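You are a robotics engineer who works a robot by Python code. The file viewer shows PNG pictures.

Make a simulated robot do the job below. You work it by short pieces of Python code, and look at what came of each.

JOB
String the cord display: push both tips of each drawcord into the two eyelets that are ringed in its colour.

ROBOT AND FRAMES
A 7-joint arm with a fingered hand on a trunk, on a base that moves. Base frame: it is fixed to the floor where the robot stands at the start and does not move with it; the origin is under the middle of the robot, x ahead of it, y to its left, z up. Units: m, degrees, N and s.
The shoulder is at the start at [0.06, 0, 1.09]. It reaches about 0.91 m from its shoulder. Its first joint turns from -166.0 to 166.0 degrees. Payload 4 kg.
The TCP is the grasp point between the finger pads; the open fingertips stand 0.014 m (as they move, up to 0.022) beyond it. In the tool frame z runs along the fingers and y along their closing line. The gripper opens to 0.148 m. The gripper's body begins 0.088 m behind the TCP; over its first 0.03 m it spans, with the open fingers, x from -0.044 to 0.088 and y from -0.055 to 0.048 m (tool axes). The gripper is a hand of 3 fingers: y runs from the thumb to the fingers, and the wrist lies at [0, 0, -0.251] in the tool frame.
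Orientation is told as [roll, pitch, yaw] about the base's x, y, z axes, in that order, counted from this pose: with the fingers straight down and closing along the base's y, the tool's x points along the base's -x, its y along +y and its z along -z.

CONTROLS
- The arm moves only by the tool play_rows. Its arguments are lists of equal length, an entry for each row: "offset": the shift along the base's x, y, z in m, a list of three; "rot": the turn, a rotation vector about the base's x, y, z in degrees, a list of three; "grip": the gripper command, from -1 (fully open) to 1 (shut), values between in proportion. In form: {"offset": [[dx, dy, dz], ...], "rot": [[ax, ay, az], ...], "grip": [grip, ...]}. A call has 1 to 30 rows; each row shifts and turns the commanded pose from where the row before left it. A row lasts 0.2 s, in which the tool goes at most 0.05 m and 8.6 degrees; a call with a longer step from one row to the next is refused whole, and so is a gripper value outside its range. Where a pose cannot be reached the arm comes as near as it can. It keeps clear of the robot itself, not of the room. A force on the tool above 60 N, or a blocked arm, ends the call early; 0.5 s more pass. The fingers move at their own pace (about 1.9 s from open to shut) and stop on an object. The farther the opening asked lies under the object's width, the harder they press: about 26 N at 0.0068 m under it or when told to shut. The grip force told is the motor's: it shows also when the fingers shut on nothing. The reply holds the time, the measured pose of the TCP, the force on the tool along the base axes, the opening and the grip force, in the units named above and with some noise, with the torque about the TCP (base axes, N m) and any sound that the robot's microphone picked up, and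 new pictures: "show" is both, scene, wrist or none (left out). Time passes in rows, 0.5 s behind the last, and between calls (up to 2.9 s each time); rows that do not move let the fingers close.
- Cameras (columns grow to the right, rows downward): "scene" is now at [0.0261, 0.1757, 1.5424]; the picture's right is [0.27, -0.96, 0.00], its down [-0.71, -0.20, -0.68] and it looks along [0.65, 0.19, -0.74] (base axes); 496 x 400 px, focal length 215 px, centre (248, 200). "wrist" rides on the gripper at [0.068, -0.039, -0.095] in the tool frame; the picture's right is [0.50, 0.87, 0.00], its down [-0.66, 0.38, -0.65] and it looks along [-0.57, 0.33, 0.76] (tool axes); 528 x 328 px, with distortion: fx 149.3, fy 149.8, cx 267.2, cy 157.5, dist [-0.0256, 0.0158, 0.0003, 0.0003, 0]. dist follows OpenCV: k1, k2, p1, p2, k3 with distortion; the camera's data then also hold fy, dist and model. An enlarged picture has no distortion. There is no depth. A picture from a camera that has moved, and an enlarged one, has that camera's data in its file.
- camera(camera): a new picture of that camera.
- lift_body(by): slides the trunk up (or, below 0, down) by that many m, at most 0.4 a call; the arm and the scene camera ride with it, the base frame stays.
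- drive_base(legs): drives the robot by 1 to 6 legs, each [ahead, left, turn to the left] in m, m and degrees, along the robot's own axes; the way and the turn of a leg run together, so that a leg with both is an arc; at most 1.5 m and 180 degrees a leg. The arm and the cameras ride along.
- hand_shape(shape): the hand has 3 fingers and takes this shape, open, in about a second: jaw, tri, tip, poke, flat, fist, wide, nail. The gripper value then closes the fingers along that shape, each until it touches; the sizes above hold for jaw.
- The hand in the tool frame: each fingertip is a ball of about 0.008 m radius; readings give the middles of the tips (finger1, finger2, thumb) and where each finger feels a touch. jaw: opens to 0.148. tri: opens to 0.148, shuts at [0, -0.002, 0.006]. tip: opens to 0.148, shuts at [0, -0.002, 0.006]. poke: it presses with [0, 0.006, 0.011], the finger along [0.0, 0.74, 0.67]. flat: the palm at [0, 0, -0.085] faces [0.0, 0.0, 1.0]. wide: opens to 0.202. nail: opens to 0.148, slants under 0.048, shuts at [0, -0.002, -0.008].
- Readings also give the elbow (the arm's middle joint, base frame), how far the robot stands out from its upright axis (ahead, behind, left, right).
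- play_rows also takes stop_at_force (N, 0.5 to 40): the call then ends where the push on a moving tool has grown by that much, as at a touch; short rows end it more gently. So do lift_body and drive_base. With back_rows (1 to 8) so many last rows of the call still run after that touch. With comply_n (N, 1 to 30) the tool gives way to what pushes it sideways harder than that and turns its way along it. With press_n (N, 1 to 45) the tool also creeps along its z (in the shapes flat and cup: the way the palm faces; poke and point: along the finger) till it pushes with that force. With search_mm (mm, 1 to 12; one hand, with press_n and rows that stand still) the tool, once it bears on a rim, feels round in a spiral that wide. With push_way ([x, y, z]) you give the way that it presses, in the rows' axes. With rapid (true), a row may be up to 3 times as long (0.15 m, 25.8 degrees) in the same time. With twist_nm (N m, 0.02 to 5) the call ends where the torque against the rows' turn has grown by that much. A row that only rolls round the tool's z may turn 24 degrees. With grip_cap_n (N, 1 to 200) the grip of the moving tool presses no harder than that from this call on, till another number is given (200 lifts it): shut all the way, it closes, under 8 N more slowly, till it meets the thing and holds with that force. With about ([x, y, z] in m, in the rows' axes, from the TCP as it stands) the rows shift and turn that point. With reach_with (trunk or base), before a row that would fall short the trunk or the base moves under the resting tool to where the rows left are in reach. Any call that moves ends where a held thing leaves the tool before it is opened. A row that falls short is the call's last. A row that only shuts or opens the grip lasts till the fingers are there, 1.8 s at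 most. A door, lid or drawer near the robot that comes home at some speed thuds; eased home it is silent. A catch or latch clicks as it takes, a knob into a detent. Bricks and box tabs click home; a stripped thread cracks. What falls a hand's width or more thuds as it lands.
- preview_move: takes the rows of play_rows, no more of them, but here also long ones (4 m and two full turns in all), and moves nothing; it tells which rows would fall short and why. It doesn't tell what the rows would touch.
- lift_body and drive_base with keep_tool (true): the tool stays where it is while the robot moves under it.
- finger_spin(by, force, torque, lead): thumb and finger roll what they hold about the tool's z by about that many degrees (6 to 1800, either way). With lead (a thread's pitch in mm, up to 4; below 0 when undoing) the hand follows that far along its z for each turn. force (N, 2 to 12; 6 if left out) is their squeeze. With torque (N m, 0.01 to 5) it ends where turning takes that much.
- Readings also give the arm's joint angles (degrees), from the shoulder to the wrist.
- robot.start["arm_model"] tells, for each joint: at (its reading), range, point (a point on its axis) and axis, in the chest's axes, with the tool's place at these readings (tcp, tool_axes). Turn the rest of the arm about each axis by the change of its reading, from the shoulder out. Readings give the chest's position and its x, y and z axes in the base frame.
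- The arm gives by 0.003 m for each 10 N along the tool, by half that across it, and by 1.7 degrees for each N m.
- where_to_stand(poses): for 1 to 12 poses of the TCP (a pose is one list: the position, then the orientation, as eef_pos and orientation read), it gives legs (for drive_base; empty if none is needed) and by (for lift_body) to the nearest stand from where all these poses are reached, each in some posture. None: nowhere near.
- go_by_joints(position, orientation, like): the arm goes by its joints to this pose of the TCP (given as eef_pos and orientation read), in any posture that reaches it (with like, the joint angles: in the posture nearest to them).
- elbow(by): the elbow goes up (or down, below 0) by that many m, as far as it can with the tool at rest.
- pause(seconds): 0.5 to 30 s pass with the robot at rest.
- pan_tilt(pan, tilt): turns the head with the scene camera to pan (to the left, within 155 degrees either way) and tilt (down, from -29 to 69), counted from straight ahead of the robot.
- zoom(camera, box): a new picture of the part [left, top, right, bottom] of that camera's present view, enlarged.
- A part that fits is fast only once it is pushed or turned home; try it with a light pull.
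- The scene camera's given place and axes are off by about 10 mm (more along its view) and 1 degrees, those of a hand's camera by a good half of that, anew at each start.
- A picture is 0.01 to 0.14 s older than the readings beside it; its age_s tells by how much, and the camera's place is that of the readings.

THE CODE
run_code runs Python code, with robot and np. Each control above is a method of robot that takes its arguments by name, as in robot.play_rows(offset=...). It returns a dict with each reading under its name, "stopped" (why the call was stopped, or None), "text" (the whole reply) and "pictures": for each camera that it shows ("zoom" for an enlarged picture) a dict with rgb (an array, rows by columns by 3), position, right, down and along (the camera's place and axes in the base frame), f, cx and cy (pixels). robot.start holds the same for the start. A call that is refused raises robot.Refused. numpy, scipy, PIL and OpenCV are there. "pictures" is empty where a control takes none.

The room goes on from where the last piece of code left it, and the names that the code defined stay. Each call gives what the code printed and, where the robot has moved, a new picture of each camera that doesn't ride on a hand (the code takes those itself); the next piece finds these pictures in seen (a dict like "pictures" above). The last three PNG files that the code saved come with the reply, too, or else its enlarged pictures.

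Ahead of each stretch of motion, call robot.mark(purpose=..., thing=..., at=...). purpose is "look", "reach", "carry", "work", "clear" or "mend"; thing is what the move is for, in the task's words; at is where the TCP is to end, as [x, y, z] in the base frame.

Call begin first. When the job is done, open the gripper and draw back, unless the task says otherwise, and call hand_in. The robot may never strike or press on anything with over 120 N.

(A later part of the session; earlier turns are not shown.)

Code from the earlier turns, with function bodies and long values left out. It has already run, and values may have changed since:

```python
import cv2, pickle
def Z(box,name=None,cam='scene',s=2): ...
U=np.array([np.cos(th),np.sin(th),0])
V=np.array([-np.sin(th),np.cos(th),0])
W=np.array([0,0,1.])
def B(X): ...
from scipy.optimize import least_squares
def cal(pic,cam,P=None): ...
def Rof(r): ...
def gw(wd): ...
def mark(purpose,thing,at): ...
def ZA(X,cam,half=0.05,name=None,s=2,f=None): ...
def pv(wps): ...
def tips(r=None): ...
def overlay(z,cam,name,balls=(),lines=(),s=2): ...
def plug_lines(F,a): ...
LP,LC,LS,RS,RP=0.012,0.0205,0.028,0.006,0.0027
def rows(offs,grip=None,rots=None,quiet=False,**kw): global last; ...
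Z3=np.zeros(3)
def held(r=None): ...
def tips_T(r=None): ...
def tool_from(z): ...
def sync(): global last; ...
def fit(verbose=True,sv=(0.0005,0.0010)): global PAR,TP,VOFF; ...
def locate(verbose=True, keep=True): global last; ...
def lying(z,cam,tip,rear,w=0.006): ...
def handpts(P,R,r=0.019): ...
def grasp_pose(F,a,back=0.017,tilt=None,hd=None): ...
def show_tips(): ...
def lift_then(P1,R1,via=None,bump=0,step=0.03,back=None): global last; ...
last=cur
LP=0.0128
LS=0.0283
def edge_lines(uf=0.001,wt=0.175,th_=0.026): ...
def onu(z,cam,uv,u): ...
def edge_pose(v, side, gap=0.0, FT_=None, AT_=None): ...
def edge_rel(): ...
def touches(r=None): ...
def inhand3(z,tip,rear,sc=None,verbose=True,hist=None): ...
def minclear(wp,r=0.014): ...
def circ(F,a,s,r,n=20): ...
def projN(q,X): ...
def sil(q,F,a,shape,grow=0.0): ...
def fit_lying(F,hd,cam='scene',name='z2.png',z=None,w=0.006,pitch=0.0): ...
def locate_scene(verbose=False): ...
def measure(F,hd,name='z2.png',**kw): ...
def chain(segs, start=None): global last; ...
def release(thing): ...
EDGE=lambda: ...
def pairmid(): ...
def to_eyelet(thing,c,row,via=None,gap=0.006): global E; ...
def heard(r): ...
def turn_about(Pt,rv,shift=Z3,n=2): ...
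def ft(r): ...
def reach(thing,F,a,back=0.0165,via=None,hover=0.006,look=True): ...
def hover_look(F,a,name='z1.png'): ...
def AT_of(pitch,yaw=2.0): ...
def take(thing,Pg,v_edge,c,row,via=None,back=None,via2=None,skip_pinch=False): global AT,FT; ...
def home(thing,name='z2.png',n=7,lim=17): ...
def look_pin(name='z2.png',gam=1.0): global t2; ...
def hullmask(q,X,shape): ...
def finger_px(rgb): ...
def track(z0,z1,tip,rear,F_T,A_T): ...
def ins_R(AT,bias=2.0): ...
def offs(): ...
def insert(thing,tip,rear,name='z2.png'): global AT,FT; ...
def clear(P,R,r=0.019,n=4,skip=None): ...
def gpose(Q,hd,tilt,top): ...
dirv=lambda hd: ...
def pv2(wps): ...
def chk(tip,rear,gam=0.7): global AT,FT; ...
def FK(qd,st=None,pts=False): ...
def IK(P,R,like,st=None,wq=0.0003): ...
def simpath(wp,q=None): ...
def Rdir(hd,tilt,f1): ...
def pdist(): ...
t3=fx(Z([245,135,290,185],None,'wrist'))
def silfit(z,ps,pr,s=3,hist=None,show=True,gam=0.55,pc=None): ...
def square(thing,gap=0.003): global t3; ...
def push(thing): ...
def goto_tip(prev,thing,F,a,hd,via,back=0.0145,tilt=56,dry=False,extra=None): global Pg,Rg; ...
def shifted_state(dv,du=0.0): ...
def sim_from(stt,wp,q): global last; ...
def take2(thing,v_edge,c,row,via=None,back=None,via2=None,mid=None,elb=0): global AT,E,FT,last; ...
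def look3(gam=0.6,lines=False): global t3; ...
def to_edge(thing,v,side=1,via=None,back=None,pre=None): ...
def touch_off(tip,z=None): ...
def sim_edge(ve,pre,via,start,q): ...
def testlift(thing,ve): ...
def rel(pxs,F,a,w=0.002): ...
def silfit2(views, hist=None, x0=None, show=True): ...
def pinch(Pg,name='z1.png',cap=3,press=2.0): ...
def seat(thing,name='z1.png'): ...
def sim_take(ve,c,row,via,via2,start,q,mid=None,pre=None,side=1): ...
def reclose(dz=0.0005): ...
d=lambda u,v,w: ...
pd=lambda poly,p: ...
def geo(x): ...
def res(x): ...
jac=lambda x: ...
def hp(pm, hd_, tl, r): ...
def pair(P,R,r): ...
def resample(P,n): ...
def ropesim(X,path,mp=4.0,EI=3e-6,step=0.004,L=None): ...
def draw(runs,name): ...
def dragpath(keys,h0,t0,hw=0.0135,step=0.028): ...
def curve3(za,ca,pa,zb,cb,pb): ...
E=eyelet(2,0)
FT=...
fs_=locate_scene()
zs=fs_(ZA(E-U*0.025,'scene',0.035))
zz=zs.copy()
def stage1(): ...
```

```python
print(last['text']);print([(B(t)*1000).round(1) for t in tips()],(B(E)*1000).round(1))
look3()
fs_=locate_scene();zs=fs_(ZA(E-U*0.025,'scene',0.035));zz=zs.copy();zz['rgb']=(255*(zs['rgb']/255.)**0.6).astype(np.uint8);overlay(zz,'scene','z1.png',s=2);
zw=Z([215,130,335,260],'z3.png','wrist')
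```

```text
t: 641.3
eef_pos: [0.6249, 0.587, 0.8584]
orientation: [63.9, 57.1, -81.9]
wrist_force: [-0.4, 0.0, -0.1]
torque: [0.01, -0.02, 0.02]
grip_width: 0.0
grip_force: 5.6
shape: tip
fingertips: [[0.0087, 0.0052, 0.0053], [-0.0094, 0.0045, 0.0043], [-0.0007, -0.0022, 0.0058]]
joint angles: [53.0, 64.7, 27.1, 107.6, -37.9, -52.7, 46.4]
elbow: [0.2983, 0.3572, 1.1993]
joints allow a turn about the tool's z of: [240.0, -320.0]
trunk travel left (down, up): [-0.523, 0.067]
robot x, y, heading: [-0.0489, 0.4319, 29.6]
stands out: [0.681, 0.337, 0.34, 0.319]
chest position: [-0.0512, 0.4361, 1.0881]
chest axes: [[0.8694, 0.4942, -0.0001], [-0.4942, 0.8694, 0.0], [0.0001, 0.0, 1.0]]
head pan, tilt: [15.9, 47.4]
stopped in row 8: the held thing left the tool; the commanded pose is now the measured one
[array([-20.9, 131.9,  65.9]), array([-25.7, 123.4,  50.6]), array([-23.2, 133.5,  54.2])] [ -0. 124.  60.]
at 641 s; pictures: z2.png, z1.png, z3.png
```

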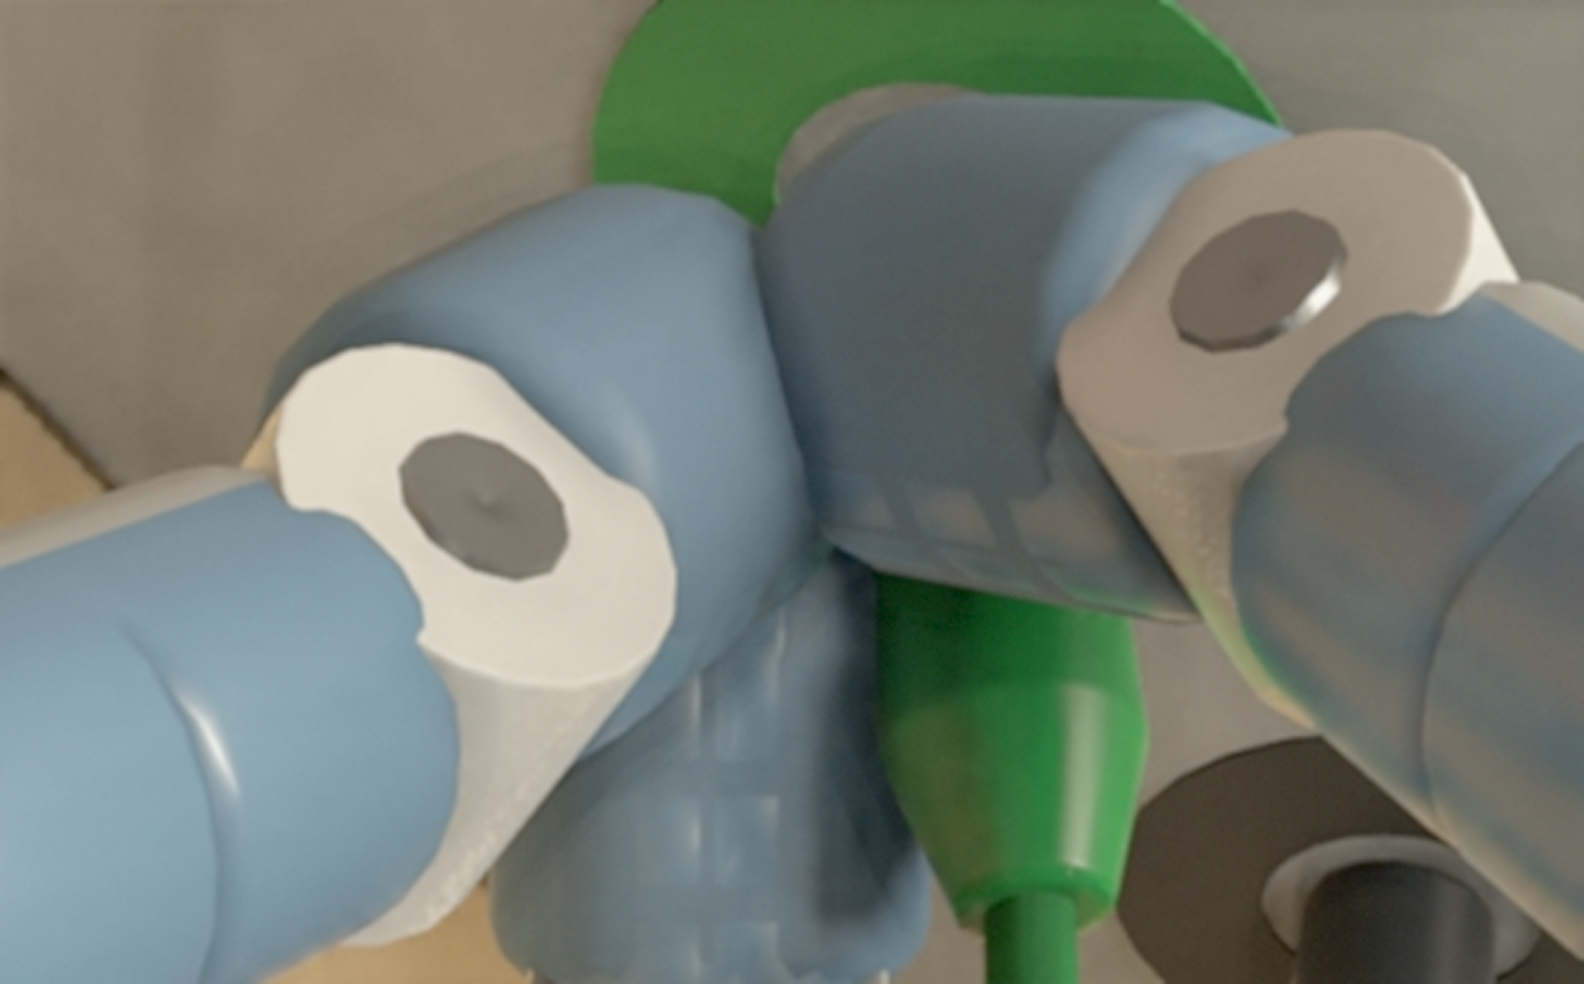

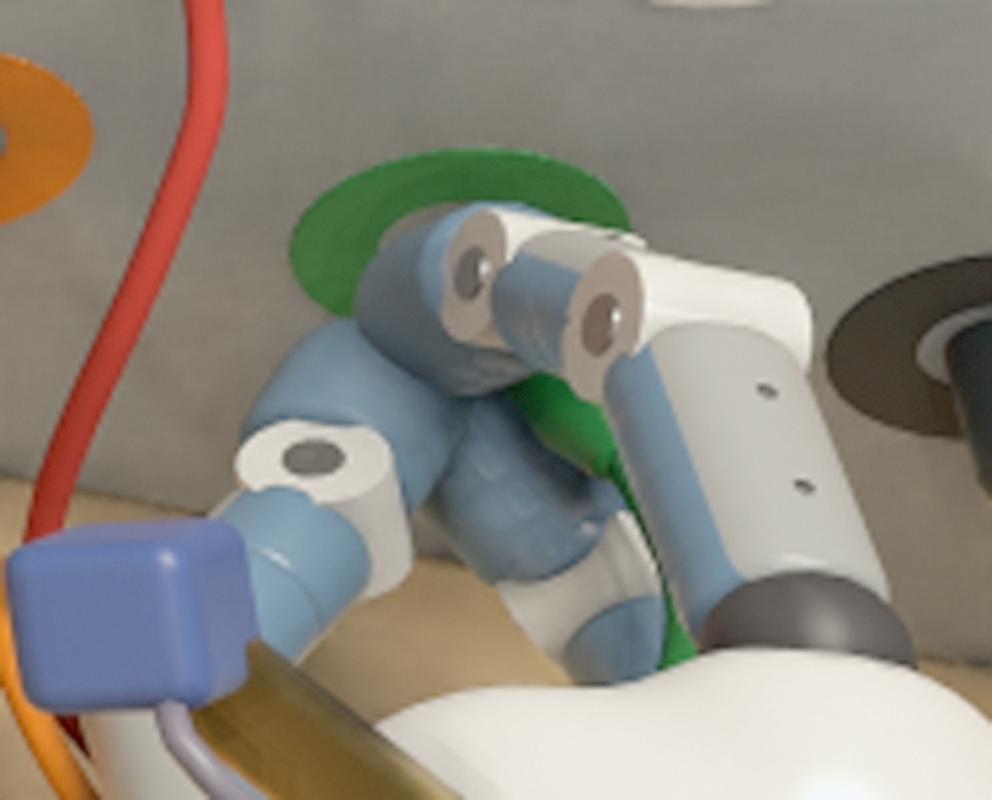

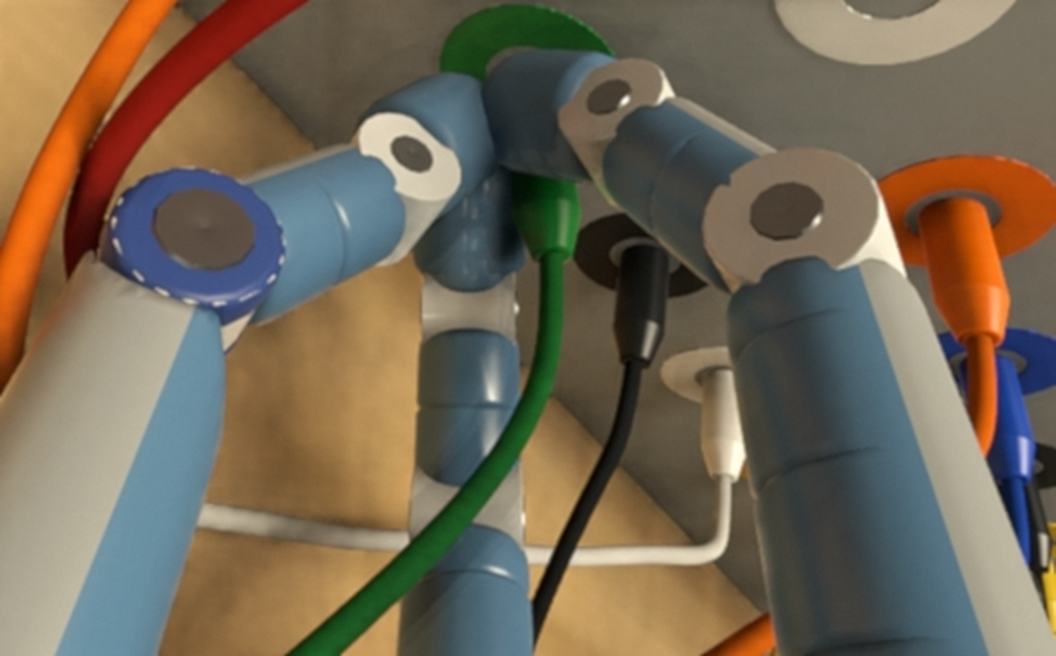

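```python
def freefit(views,x0,extra=None):
    qs=[cal(v[0],v[1]) for v in views]
    def geo(x):
        a_=U+V*x[3]*50+W*x[4]*50;a_/=np.linalg.norm(a_);return E+U*x[0]+V*x[1]+W*x[2],a_
    def res(x):
        F_,a_=geo(x);out=[]
        for q,(z,cam,s,ps,pr,pc,sg) in zip(qs,views):
            c0,c1,c2=circ(F_,a_,0,0.0059,60),circ(F_,a_,-LC,0.0059,60),circ(F_,a_,-LS,0.0035,60);h=cv2.convexHull(projN(q,np.vstack([c0,c1,c2])).astype(np.float32))
            k=q['f']/((F_-q['position'])@q['along'])*sg
            out+=[pd(h,np.array(p)/s)/k for p in ps]+[pd(projN(q,c2).astype(np.float32),np.array(p)/s)/k for p in pr]+[pd(projN(q,c1).astype(np.float32),np.array(p)/s)/k/2 for p in pc]
        return out+([] if extra is None else extra(F_,a_))
    jac=lambda x:np.array([(np.array(res(x+d_))-np.array(res(x-d_)))/(2*d_.sum()) for d_ in np.eye(5)*5e-5]).T
    s=least_squares(res,x0,jac=jac,x_scale=0.001);F_,a_=geo(s.x);print('res',np.round(s.fun,1),'sd',(np.sqrt(np.diag(np.linalg.inv(s.jac.T@s.jac)))*1000).round(2))
    print('F',((B(F_)-B(E))*1000).round(1),'pin end',((B(F_+LP*a_)-B(E))*1000).round(1),'hd %.1f pitch %.1f'%(np.degrees(np.arctan2(a_@V,a_@U)),np.degrees(np.arcsin(a_[2]))))
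    for (z,cam,s_,*_),nm in zip(views,('z2.png','z1.png')):
        zz=z.copy();zz['rgb']=(255*(z['rgb']/255.)**0.55).astype(np.uint8);overlay(zz,cam,nm,lines=plug_lines(F_,a_),s=s_)
    return F_,a_
Fr,ar=freefit([(t3,'wrist',3,[(1131,625),(1140,680),(1146,735),(1131,825),(1118,895),(877,590),(879,670),(882,745),(918,840),(955,910)],[(960,915),(985,885),(1040,870),(1090,875),(1116,900),(1100,920),(975,928)],[(1075,685),(1100,690)],0.00015),
 (zs,'scene',2,[(512,395),(535,430),(565,457),(595,475),(560,378),(595,402)],[],[],0.0004)],[-0.010,-0.003,0.001,0.006,0.0])
T_=tips();print([(round(float((t-Fr)@ar)*1000,1),round(float(np.linalg.norm(np.cross(t-Fr,ar)))*1000,1)) for t in T_])
```

```text
res [ 2.8  2.4  0.8  0.3  0.3  4.   2.3  0.8 -0.8  1.   1.2  0.  -1.3 -0.3
  0.2 -2.2 -0.8  1.6  1.8  6.5  5.2  3.4  2.9 11.7  8.1] sd [0.28 0.55 0.38 0.44 0.26]
F [-12.    2.8   4.6] pin end [-0.1  7.4  3.3] hd 20.9 pitch -5.8
[(-6.6, 7.9), (-12.6, 15.5), (-7.0, 15.2)]
at 641 s; pictures: z2.png, z1.png
```

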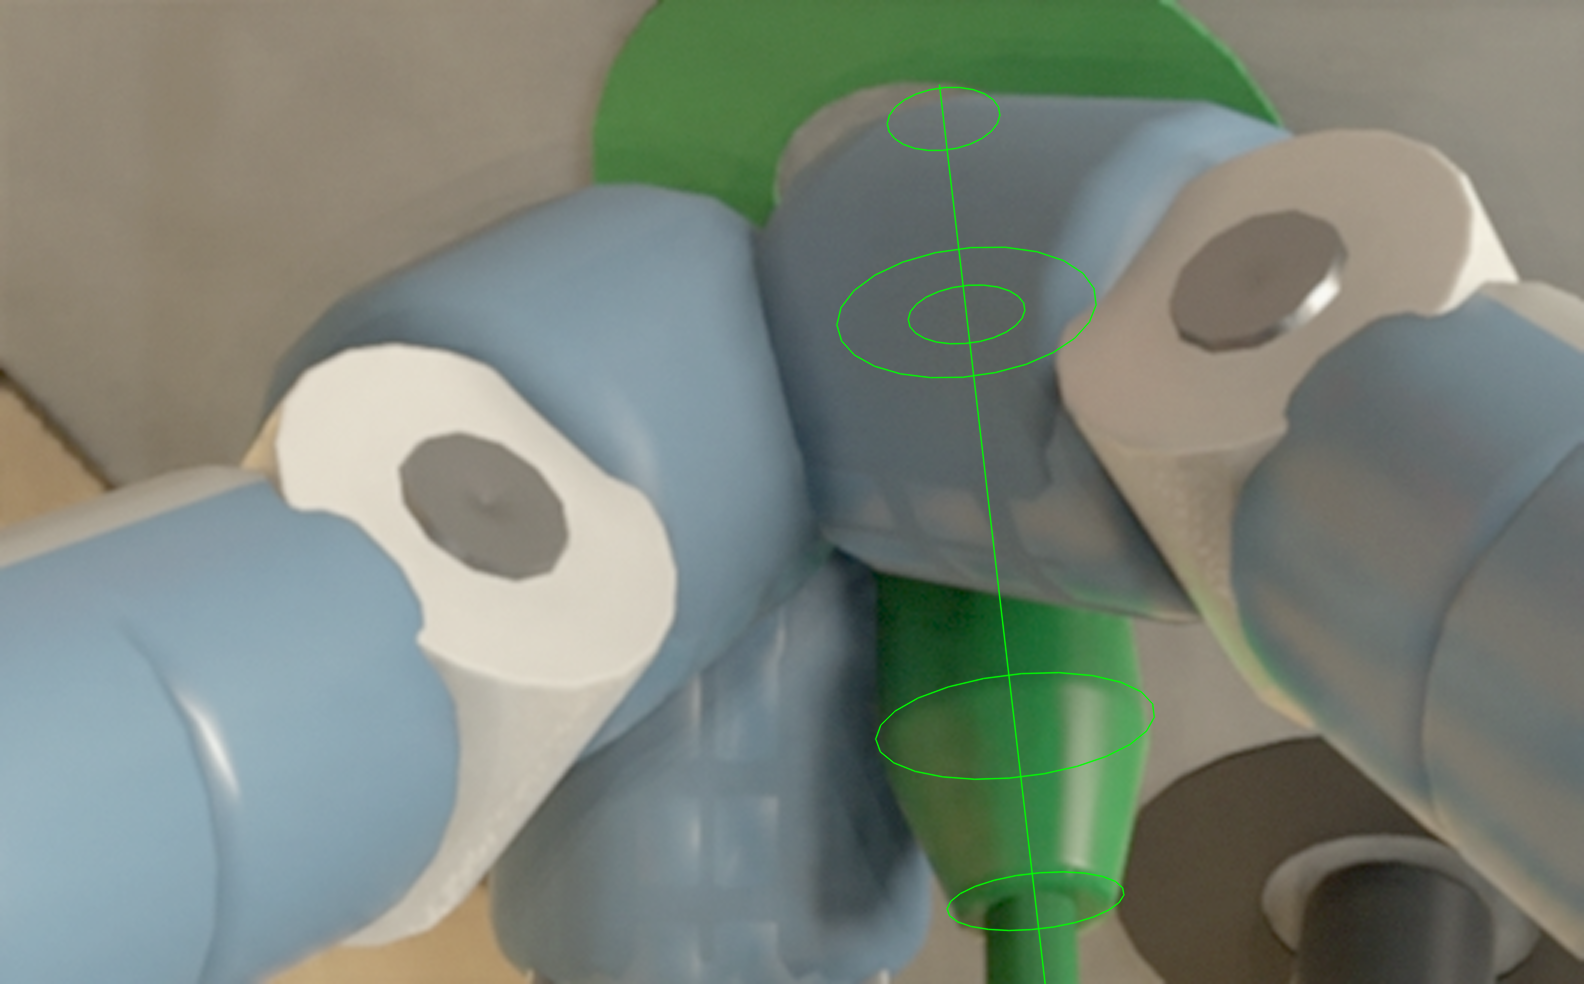

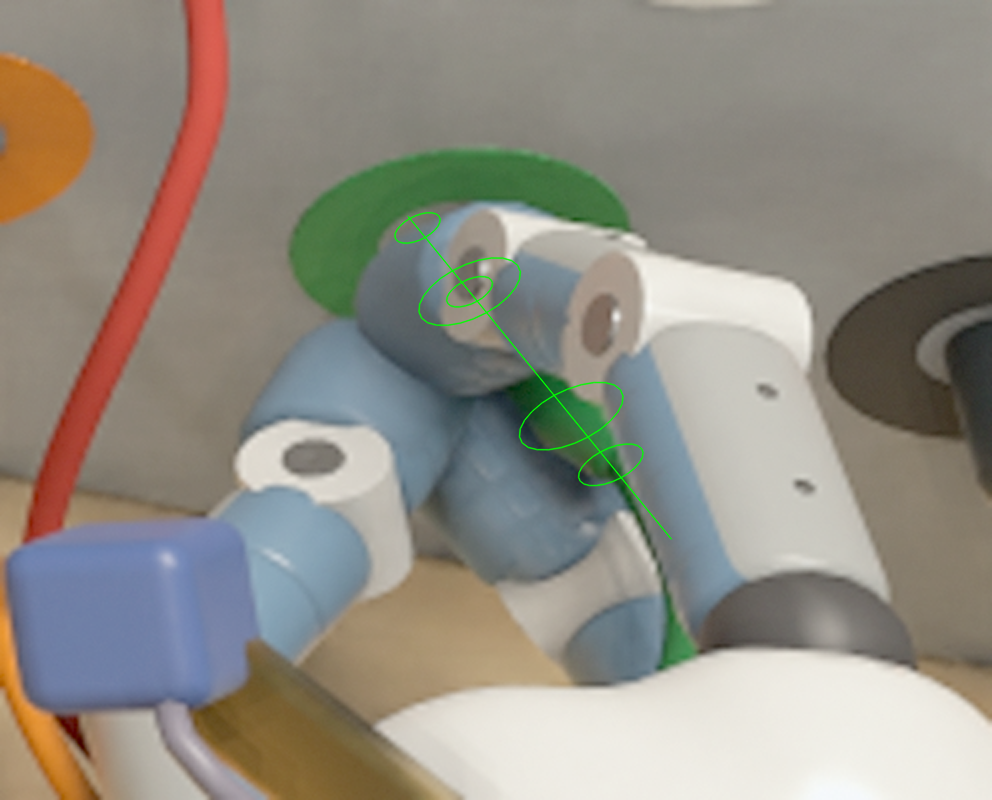

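```python
ex=lambda F_,a_:[min(0,np.linalg.norm(np.cross(t-F_,a_))-0.012)/0.0005 for t in T_[:2]]
Fr,ar=freefit([(t3,'wrist',3,[(1131,625),(1140,680),(1146,735),(1131,825),(1118,895),(877,590),(879,670),(882,745),(918,840),(955,910)],[(960,915),(985,885),(1040,870),(1090,875),(1116,900),(1100,920),(975,928)],[(1075,685),(1100,690)],0.00015),
 (zs,'scene',2,[(512,395),(535,430),(565,457),(595,475)],[],[],0.0004)],[-0.010,-0.003,0.001,0.006,0.0],ex)
print([(round(float((t-Fr)@ar)*1000,1),round(float(np.linalg.norm(np.cross(t-Fr,ar)))*1000,1)) for t in T_])
```

```text
res [ 0.6  0.3  0.6 -0.1 -0.2  1.9  0.1 -1.1 -1.3  0.3  1.   0.5 -0.3  0.
  0.1 -0.4  0.9  0.2  0.1  0.1 -0.6 -0.4  0.   0.   0. ] sd [0.3  0.64 0.38 0.47 0.25]
F [-8.4 -3.5  1.1] pin end [ 3.8 -0.1 -0.8] hd 15.8 pitch -8.3
[(-9.5, 14.8), (-14.2, 14.7), (-9.6, 18.5)]
at 641 s; pictures: z2.png, z1.png
```

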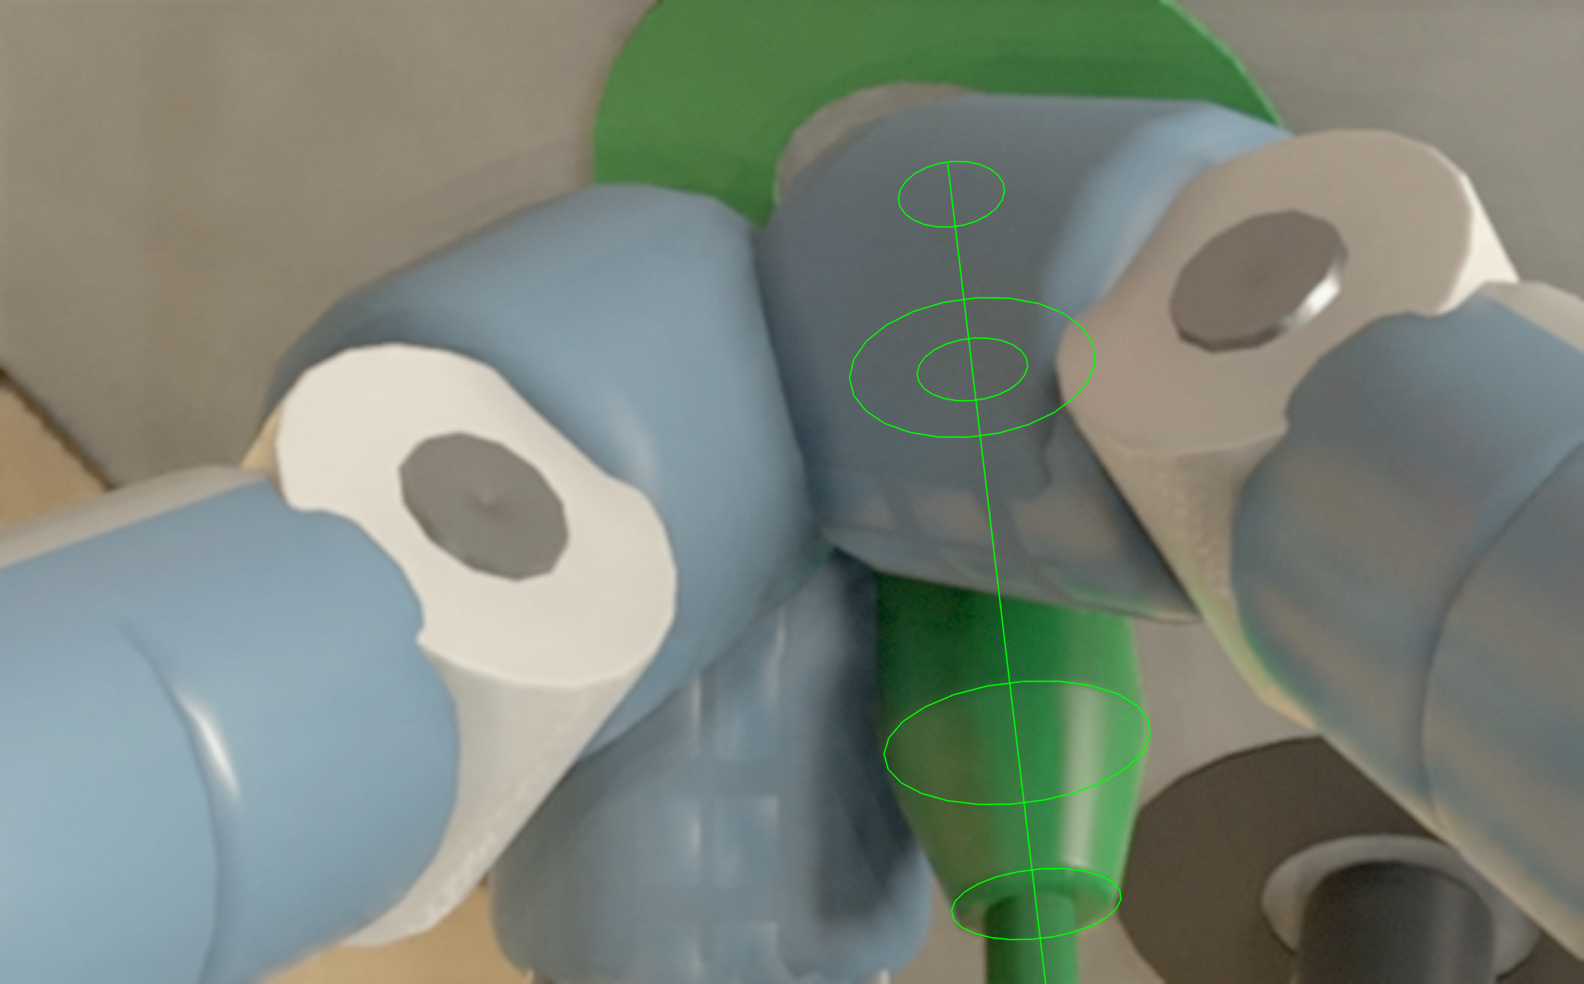

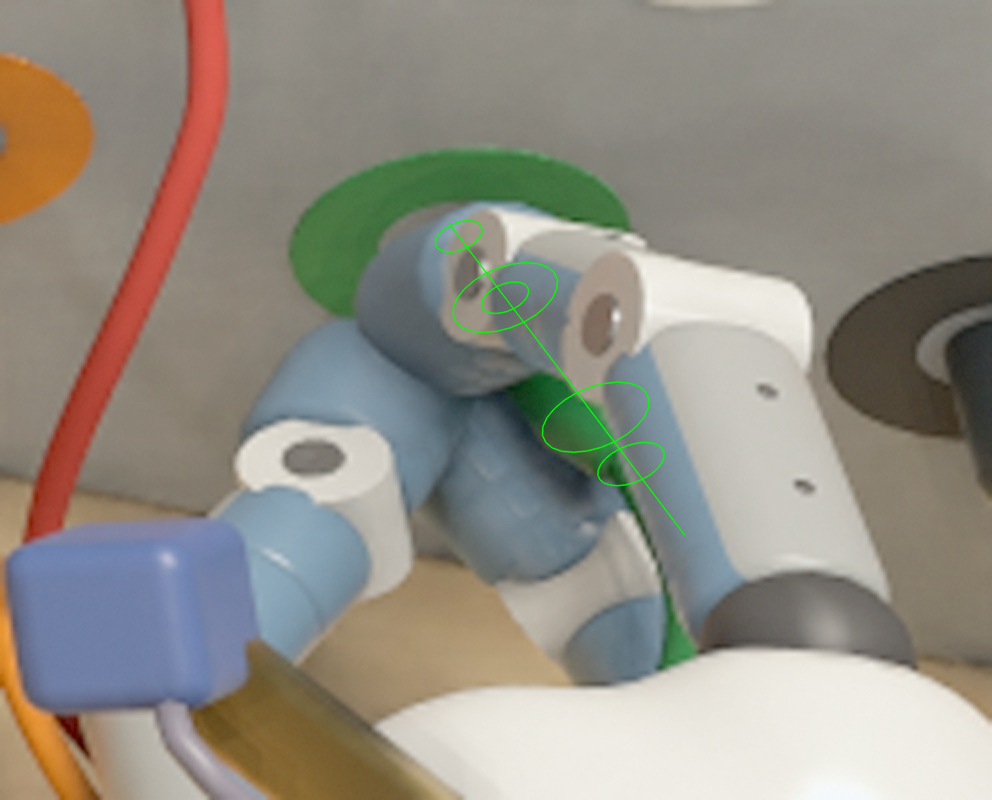

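```python
def two(gam=0.6):
    global zs
    look3(gam);fs_=locate_scene();zs=fs_(ZA(E-U*0.025,'scene',0.035));zz=zs.copy();zz['rgb']=(255*(zs['rgb']/255.)**gam).astype(np.uint8);overlay(zz,'scene','z1.png',s=2)
    print([((B(t)-B(E))*1000).round(1) for t in tips()])
mark('mend','green drawcord tip',np.array(last['eef_pos'])+d(4,8,-3))
r=rows([d(0.6,2,-0.7)]*3,quiet=True);print(ft(r));two()
zz=t3.copy();zz['rgb']=(255*(t3['rgb']/255.)**0.6).astype(np.uint8)
overlay(zz,'wrist','z2.png',lines=plug_lines(Fr,ar)[1:3]+plug_lines(E-U*(LP-0.0065),U)[1:3],s=3);
```

```text
(array([ 0.2, -0.6, -0.8]), array([ 0.04, -0.03,  0.01]))
[array([-19.5,  13.3,   4. ]), array([-24.3,   5. , -11. ]), array([-22.7,  13.8,  -6.2])]
at 643 s; pictures: scene, z1.png, z2.png
```

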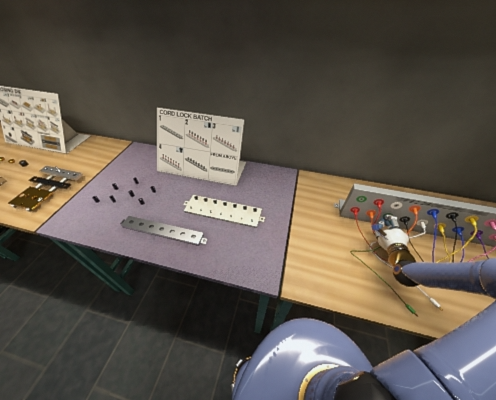

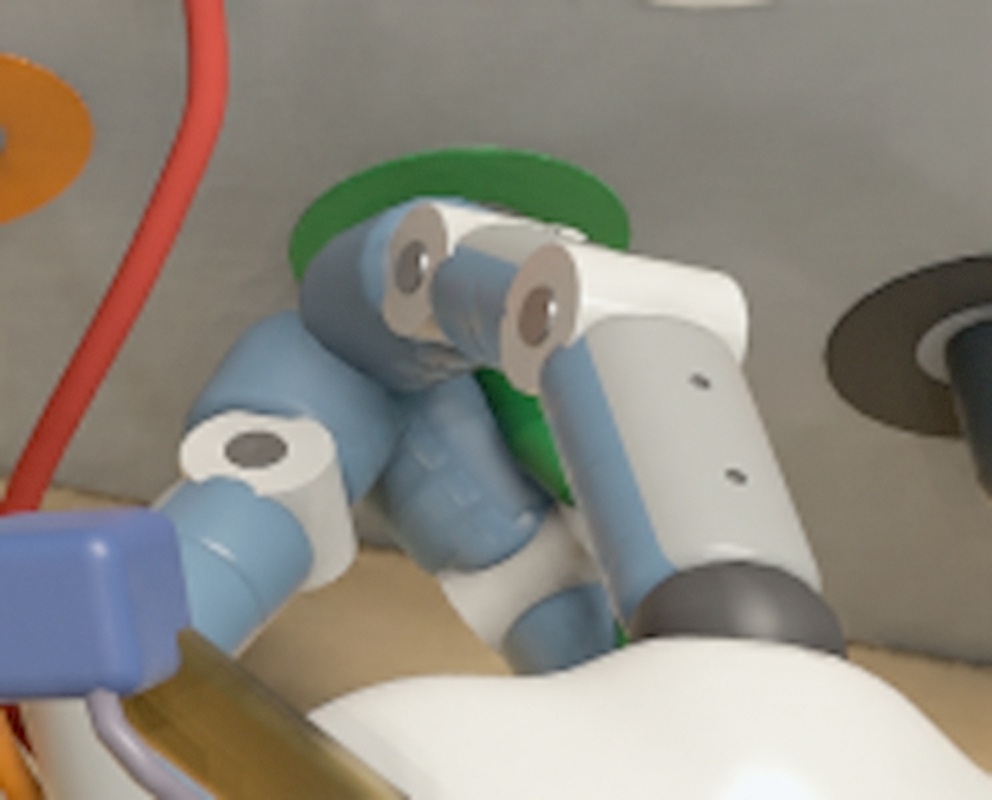

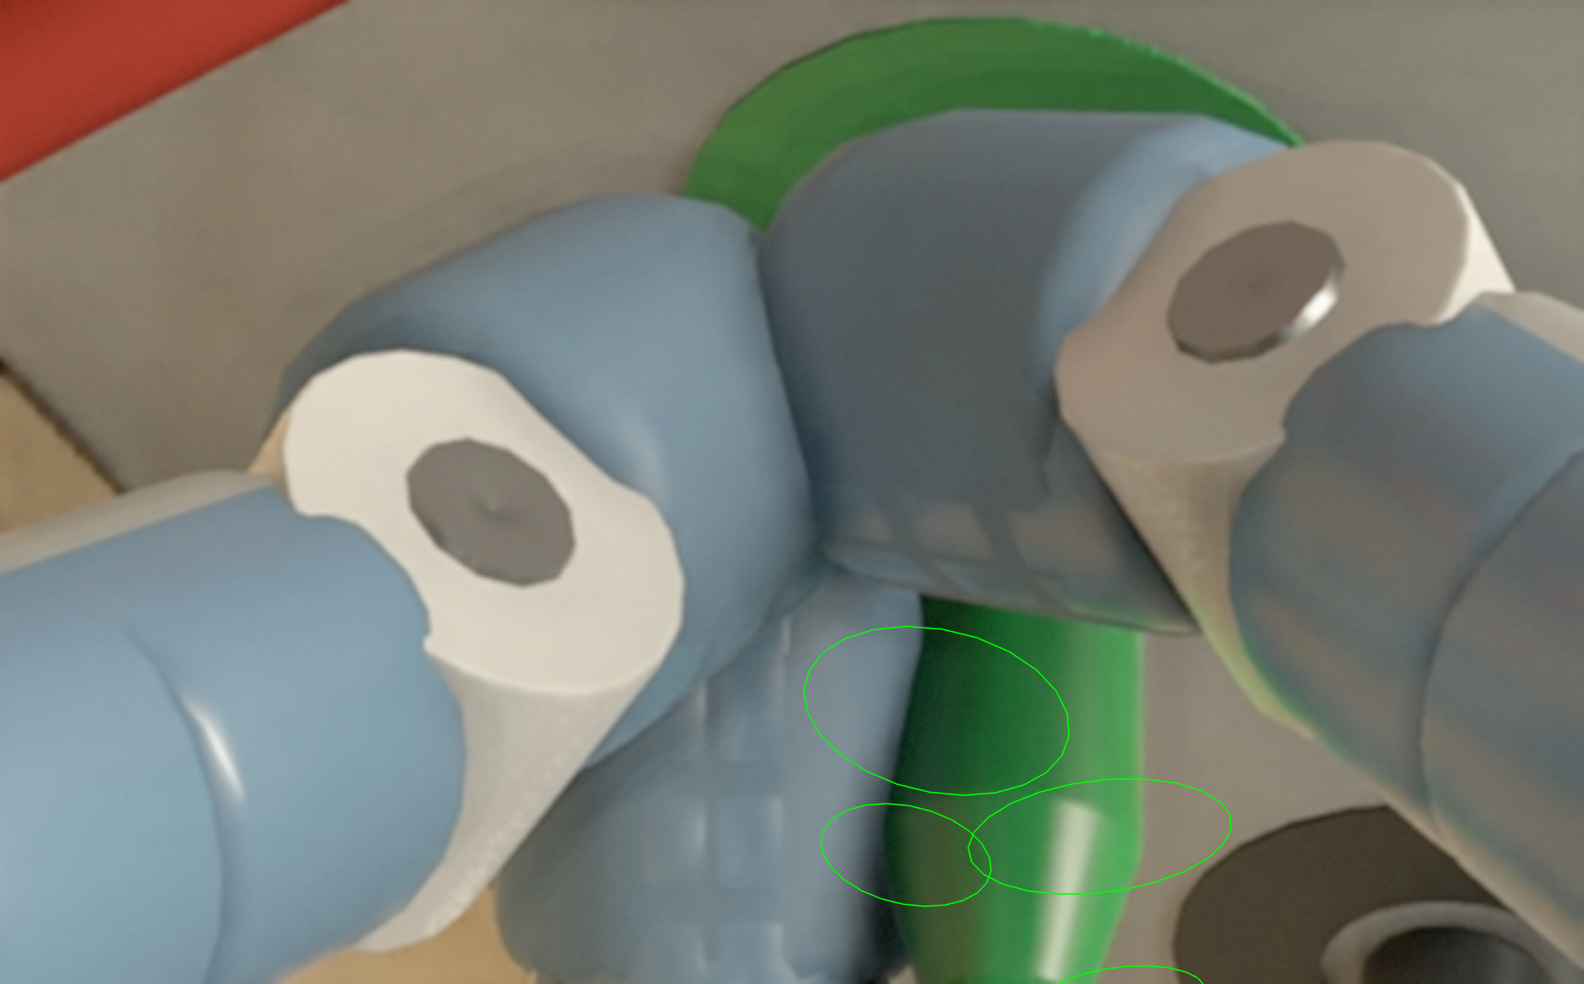

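```python
fx=locate(keep=False,verbose=False);t3=fx(Z([250,160,295,210],None,'wrist'));zz=t3.copy();zz['rgb']=(255*(t3['rgb']/255.)**0.6).astype(np.uint8);overlay(zz,'wrist','z2.png',s=3)
zw=Z([215,130,335,260],'z3.png','wrist')
```

```text
at 643 s; pictures: z2.png, z3.png
```

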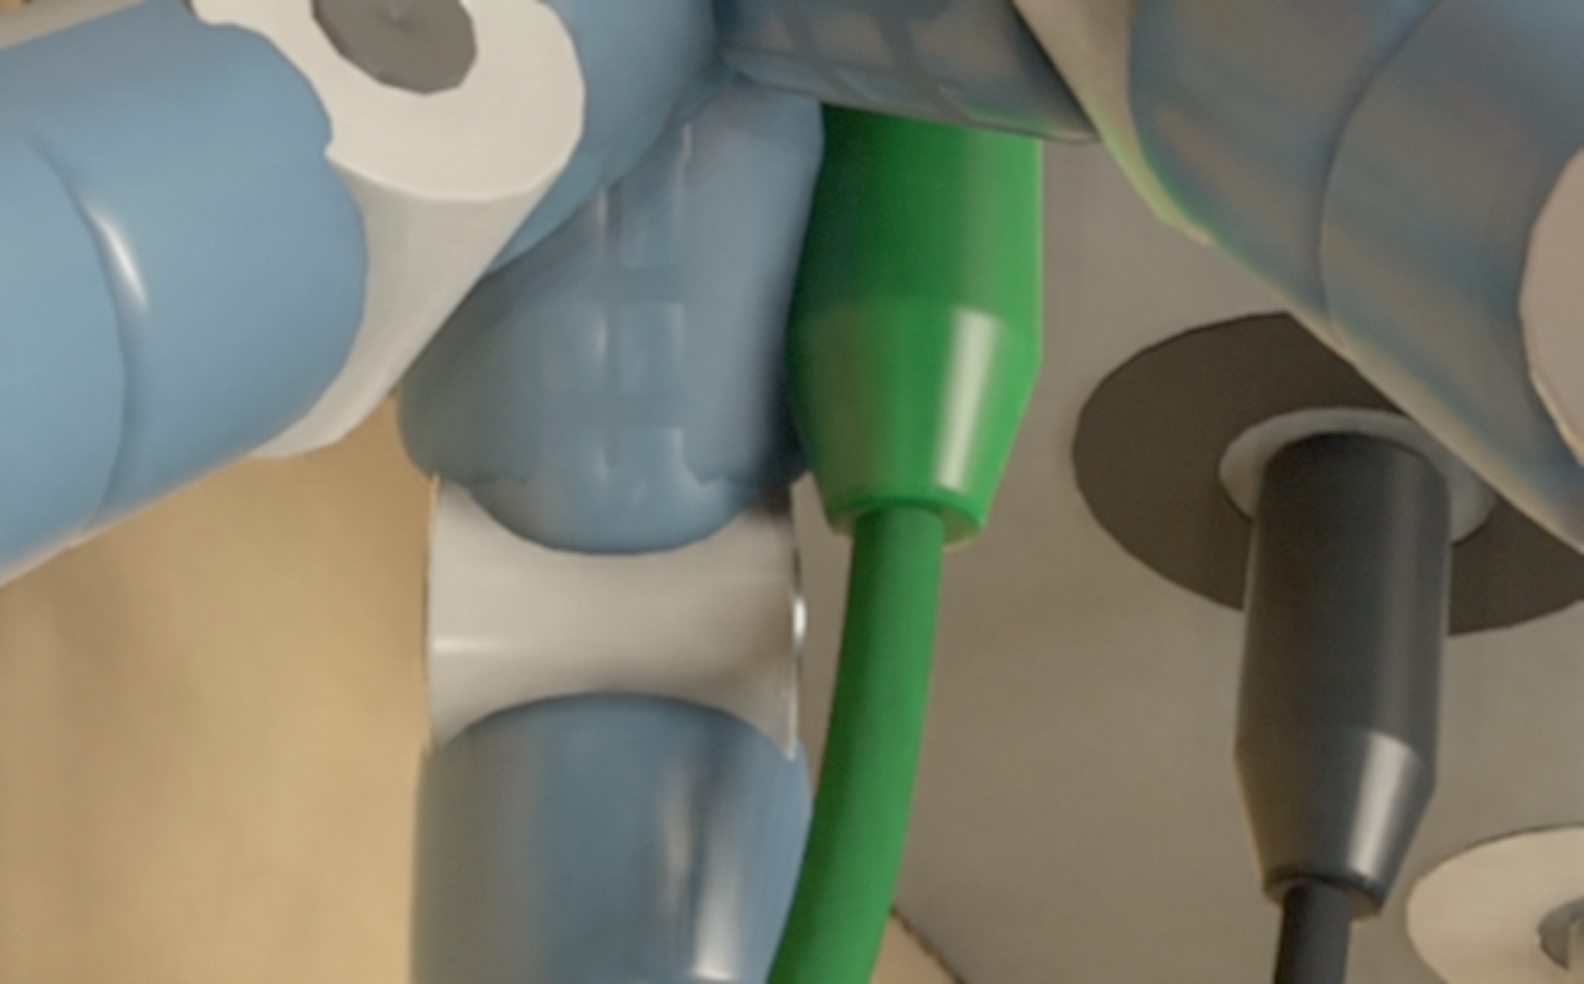

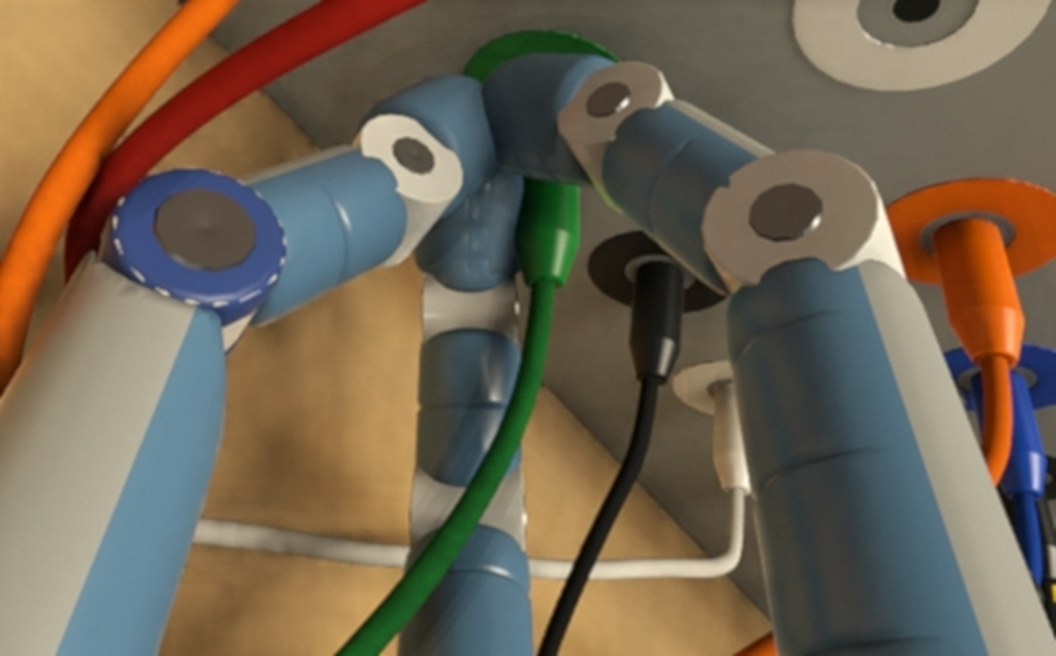

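```python
T_=tips()
Fr,ar=freefit([(t3,'wrist',3,[(1040,150),(1041,250),(1041,350),(1013,435),(987,515),(788,330),(803,420),(825,505)],[(830,520),(850,500),(900,490),(955,497),(985,520),(970,540),(840,532)],[(965,310),(1000,322)],0.00015),
 (zs,'scene',2,[(478,375),(495,415),(512,448),(545,485),(566,502)],[],[],0.0004)],[-0.010,-0.003,0.001,0.006,0.0],ex)
print([(round(float((t-Fr)@ar)*1000,1),round(float(np.linalg.norm(np.cross(t-Fr,ar)))*1000,1)) for t in T_]);print([((B(t)-B(E))*1000).round(1) for t in tips()])
```

```text
res [ 0.4 -0.  -0.1  1.1  0.6  1.2  0.6  0.   0.2  0.9 -0.1 -0.4  0.2 -0.2
 -0.1 -0.1  0.1  0.8 -0.4 -0.5 -0.7 -0.3  0.   0. ] sd [0.24 0.54 0.35 0.43 0.27]
F [-8.6 -3.6 -0.5] pin end [ 3.9 -0.8 -0.8] hd 12.8 pitch -1.3
[(-7.0, 19.6), (-13.2, 16.2), (-9.8, 21.2)]
[array([-19.5,  13.5,   4. ]), array([-24.3,   5.1, -11. ]), array([-22.8,  14. ,  -6.2])]
at 643 s; pictures: z2.png, z1.png
```

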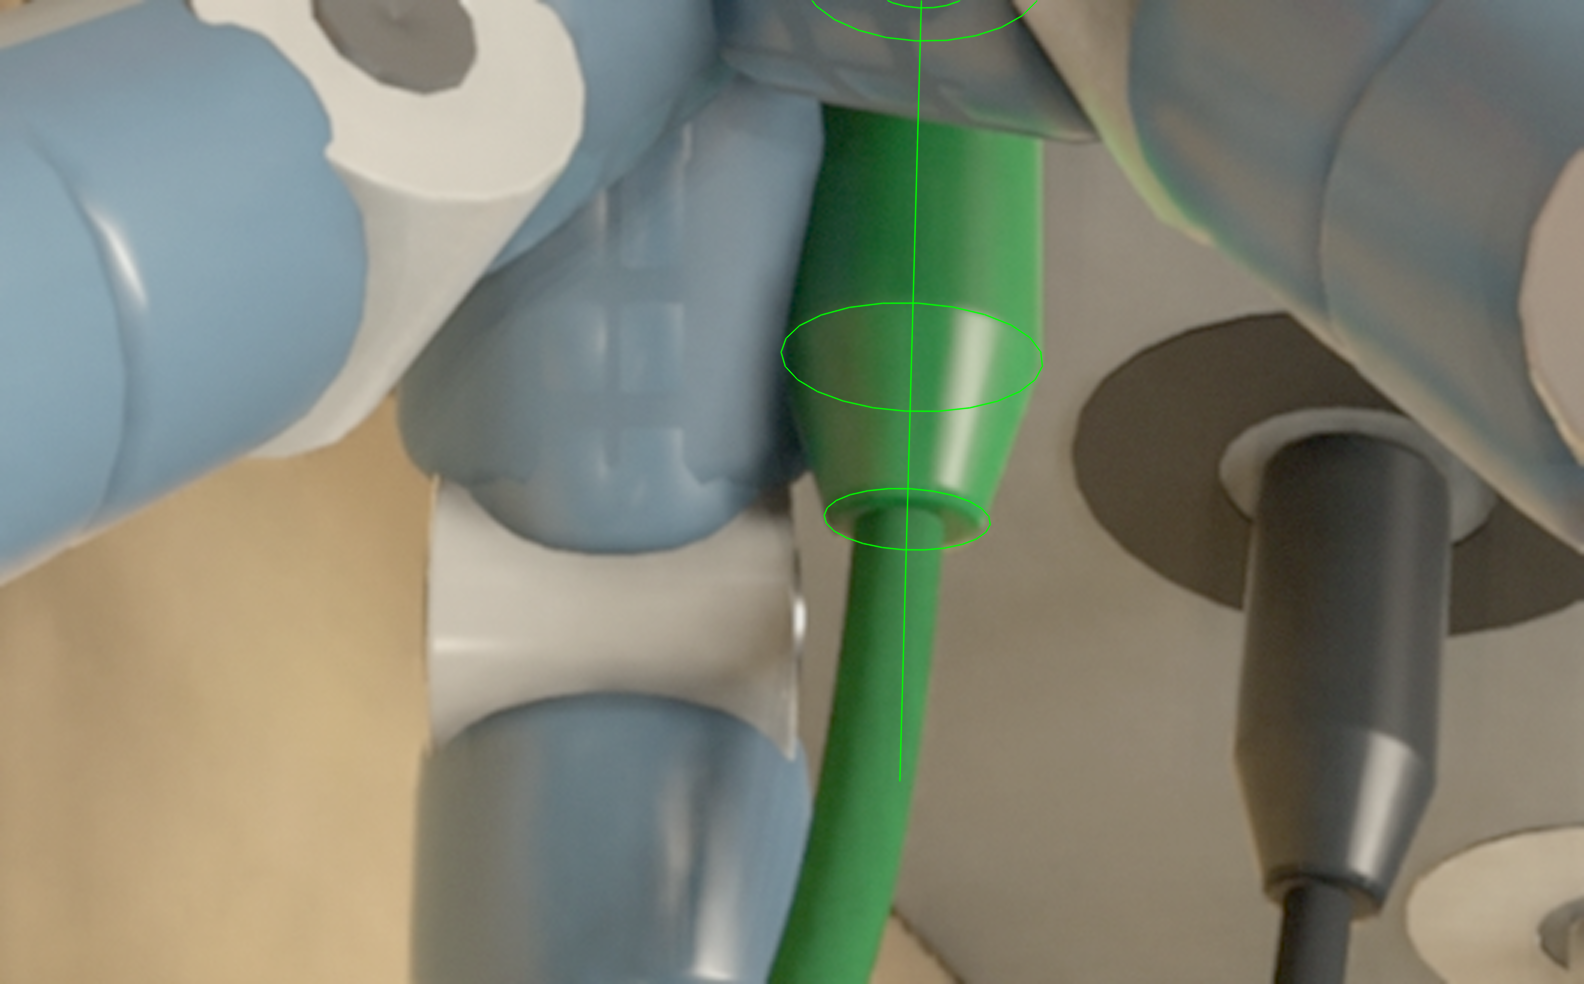

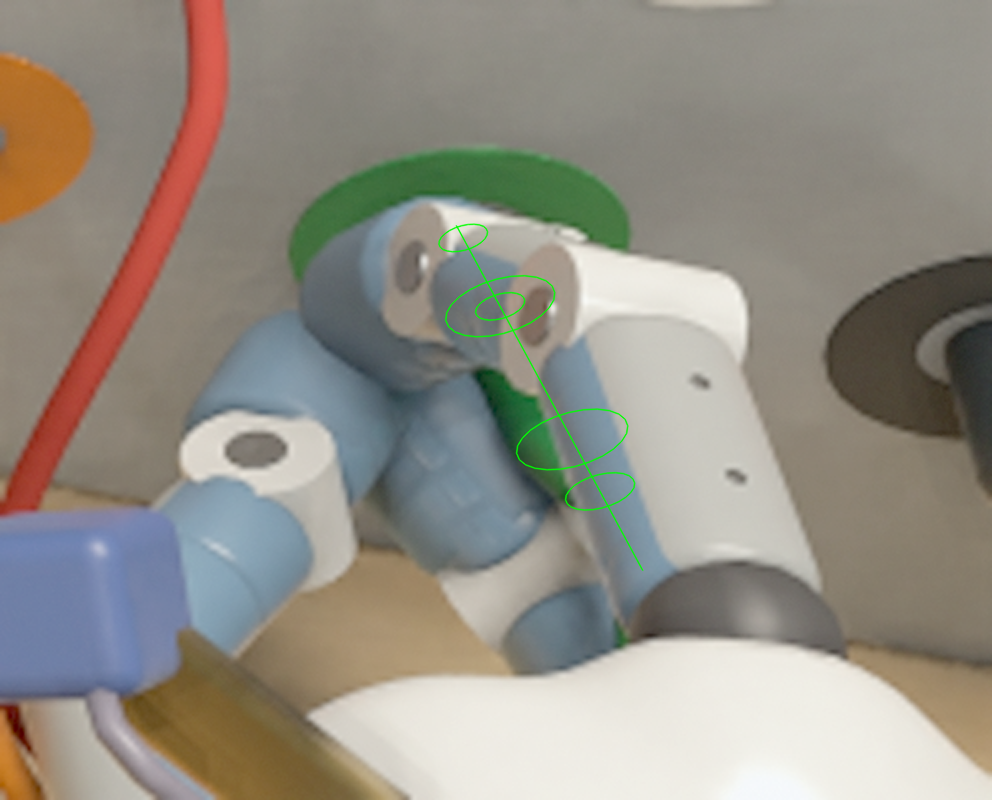

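```python
mark('mend','green drawcord tip',np.array(last['eef_pos'])+d(1,-14.3,1.2))
r=rows([d(0,-2,1.0),d(0.3,-4.2,0.4),d(0.3,-4.2,0),d(0.3,-3.9,-0.2),Z3,Z3],[gw(0.018)]*4+[1.0,1.0],grip_cap_n=6)
fx=locate(keep=False,verbose=True);zw=fx(Z([235,130,315,200],None,'wrist'))
zz=zw.copy();zz['rgb']=(255*(zw['rgb']/255.)**0.7).astype(np.uint8)
overlay(zz,'wrist','z2.png',lines=[plug_lines(E-U*(LP-dd),U)[2] for dd in (0.0128,0.0066)],s=2)
print([((B(t)-B(E))*1000).round(1) for t in tips()])
```

```text
t 645.6 B [-0.0251  0.1246  0.0573] ori [ 64.   57.1 -81.8] F [-0.1, -0.1, -0.5] T [0.02, -0.02, 0.0] w 0.0 gf 5.9 stop None
    mean force: [0.08, 0.22, -0.15]
    fingertips: [[0.0067, 0.0044, 0.0097], [-0.0047, 0.0025, 0.0097], [-0.0002, -0.0069, 0.0079]]
    joint angles: [53.3, 65.1, 27.1, 106.1, -39.0, -51.8, 47.5]
    joints allow a turn about the tool's z of: [240.0, -320.0]
locate [(2, 1)] shift [-0.1 -0.1 -0.4] [ 0.  0. -0.] rms 0.16
[array([-13.5,  -0.3,   2.2]), array([-16.1,  -4.3,  -8.3]), array([-18. ,   6.1,  -8.7])]
at 646 s; pictures: scene, z2.png
```

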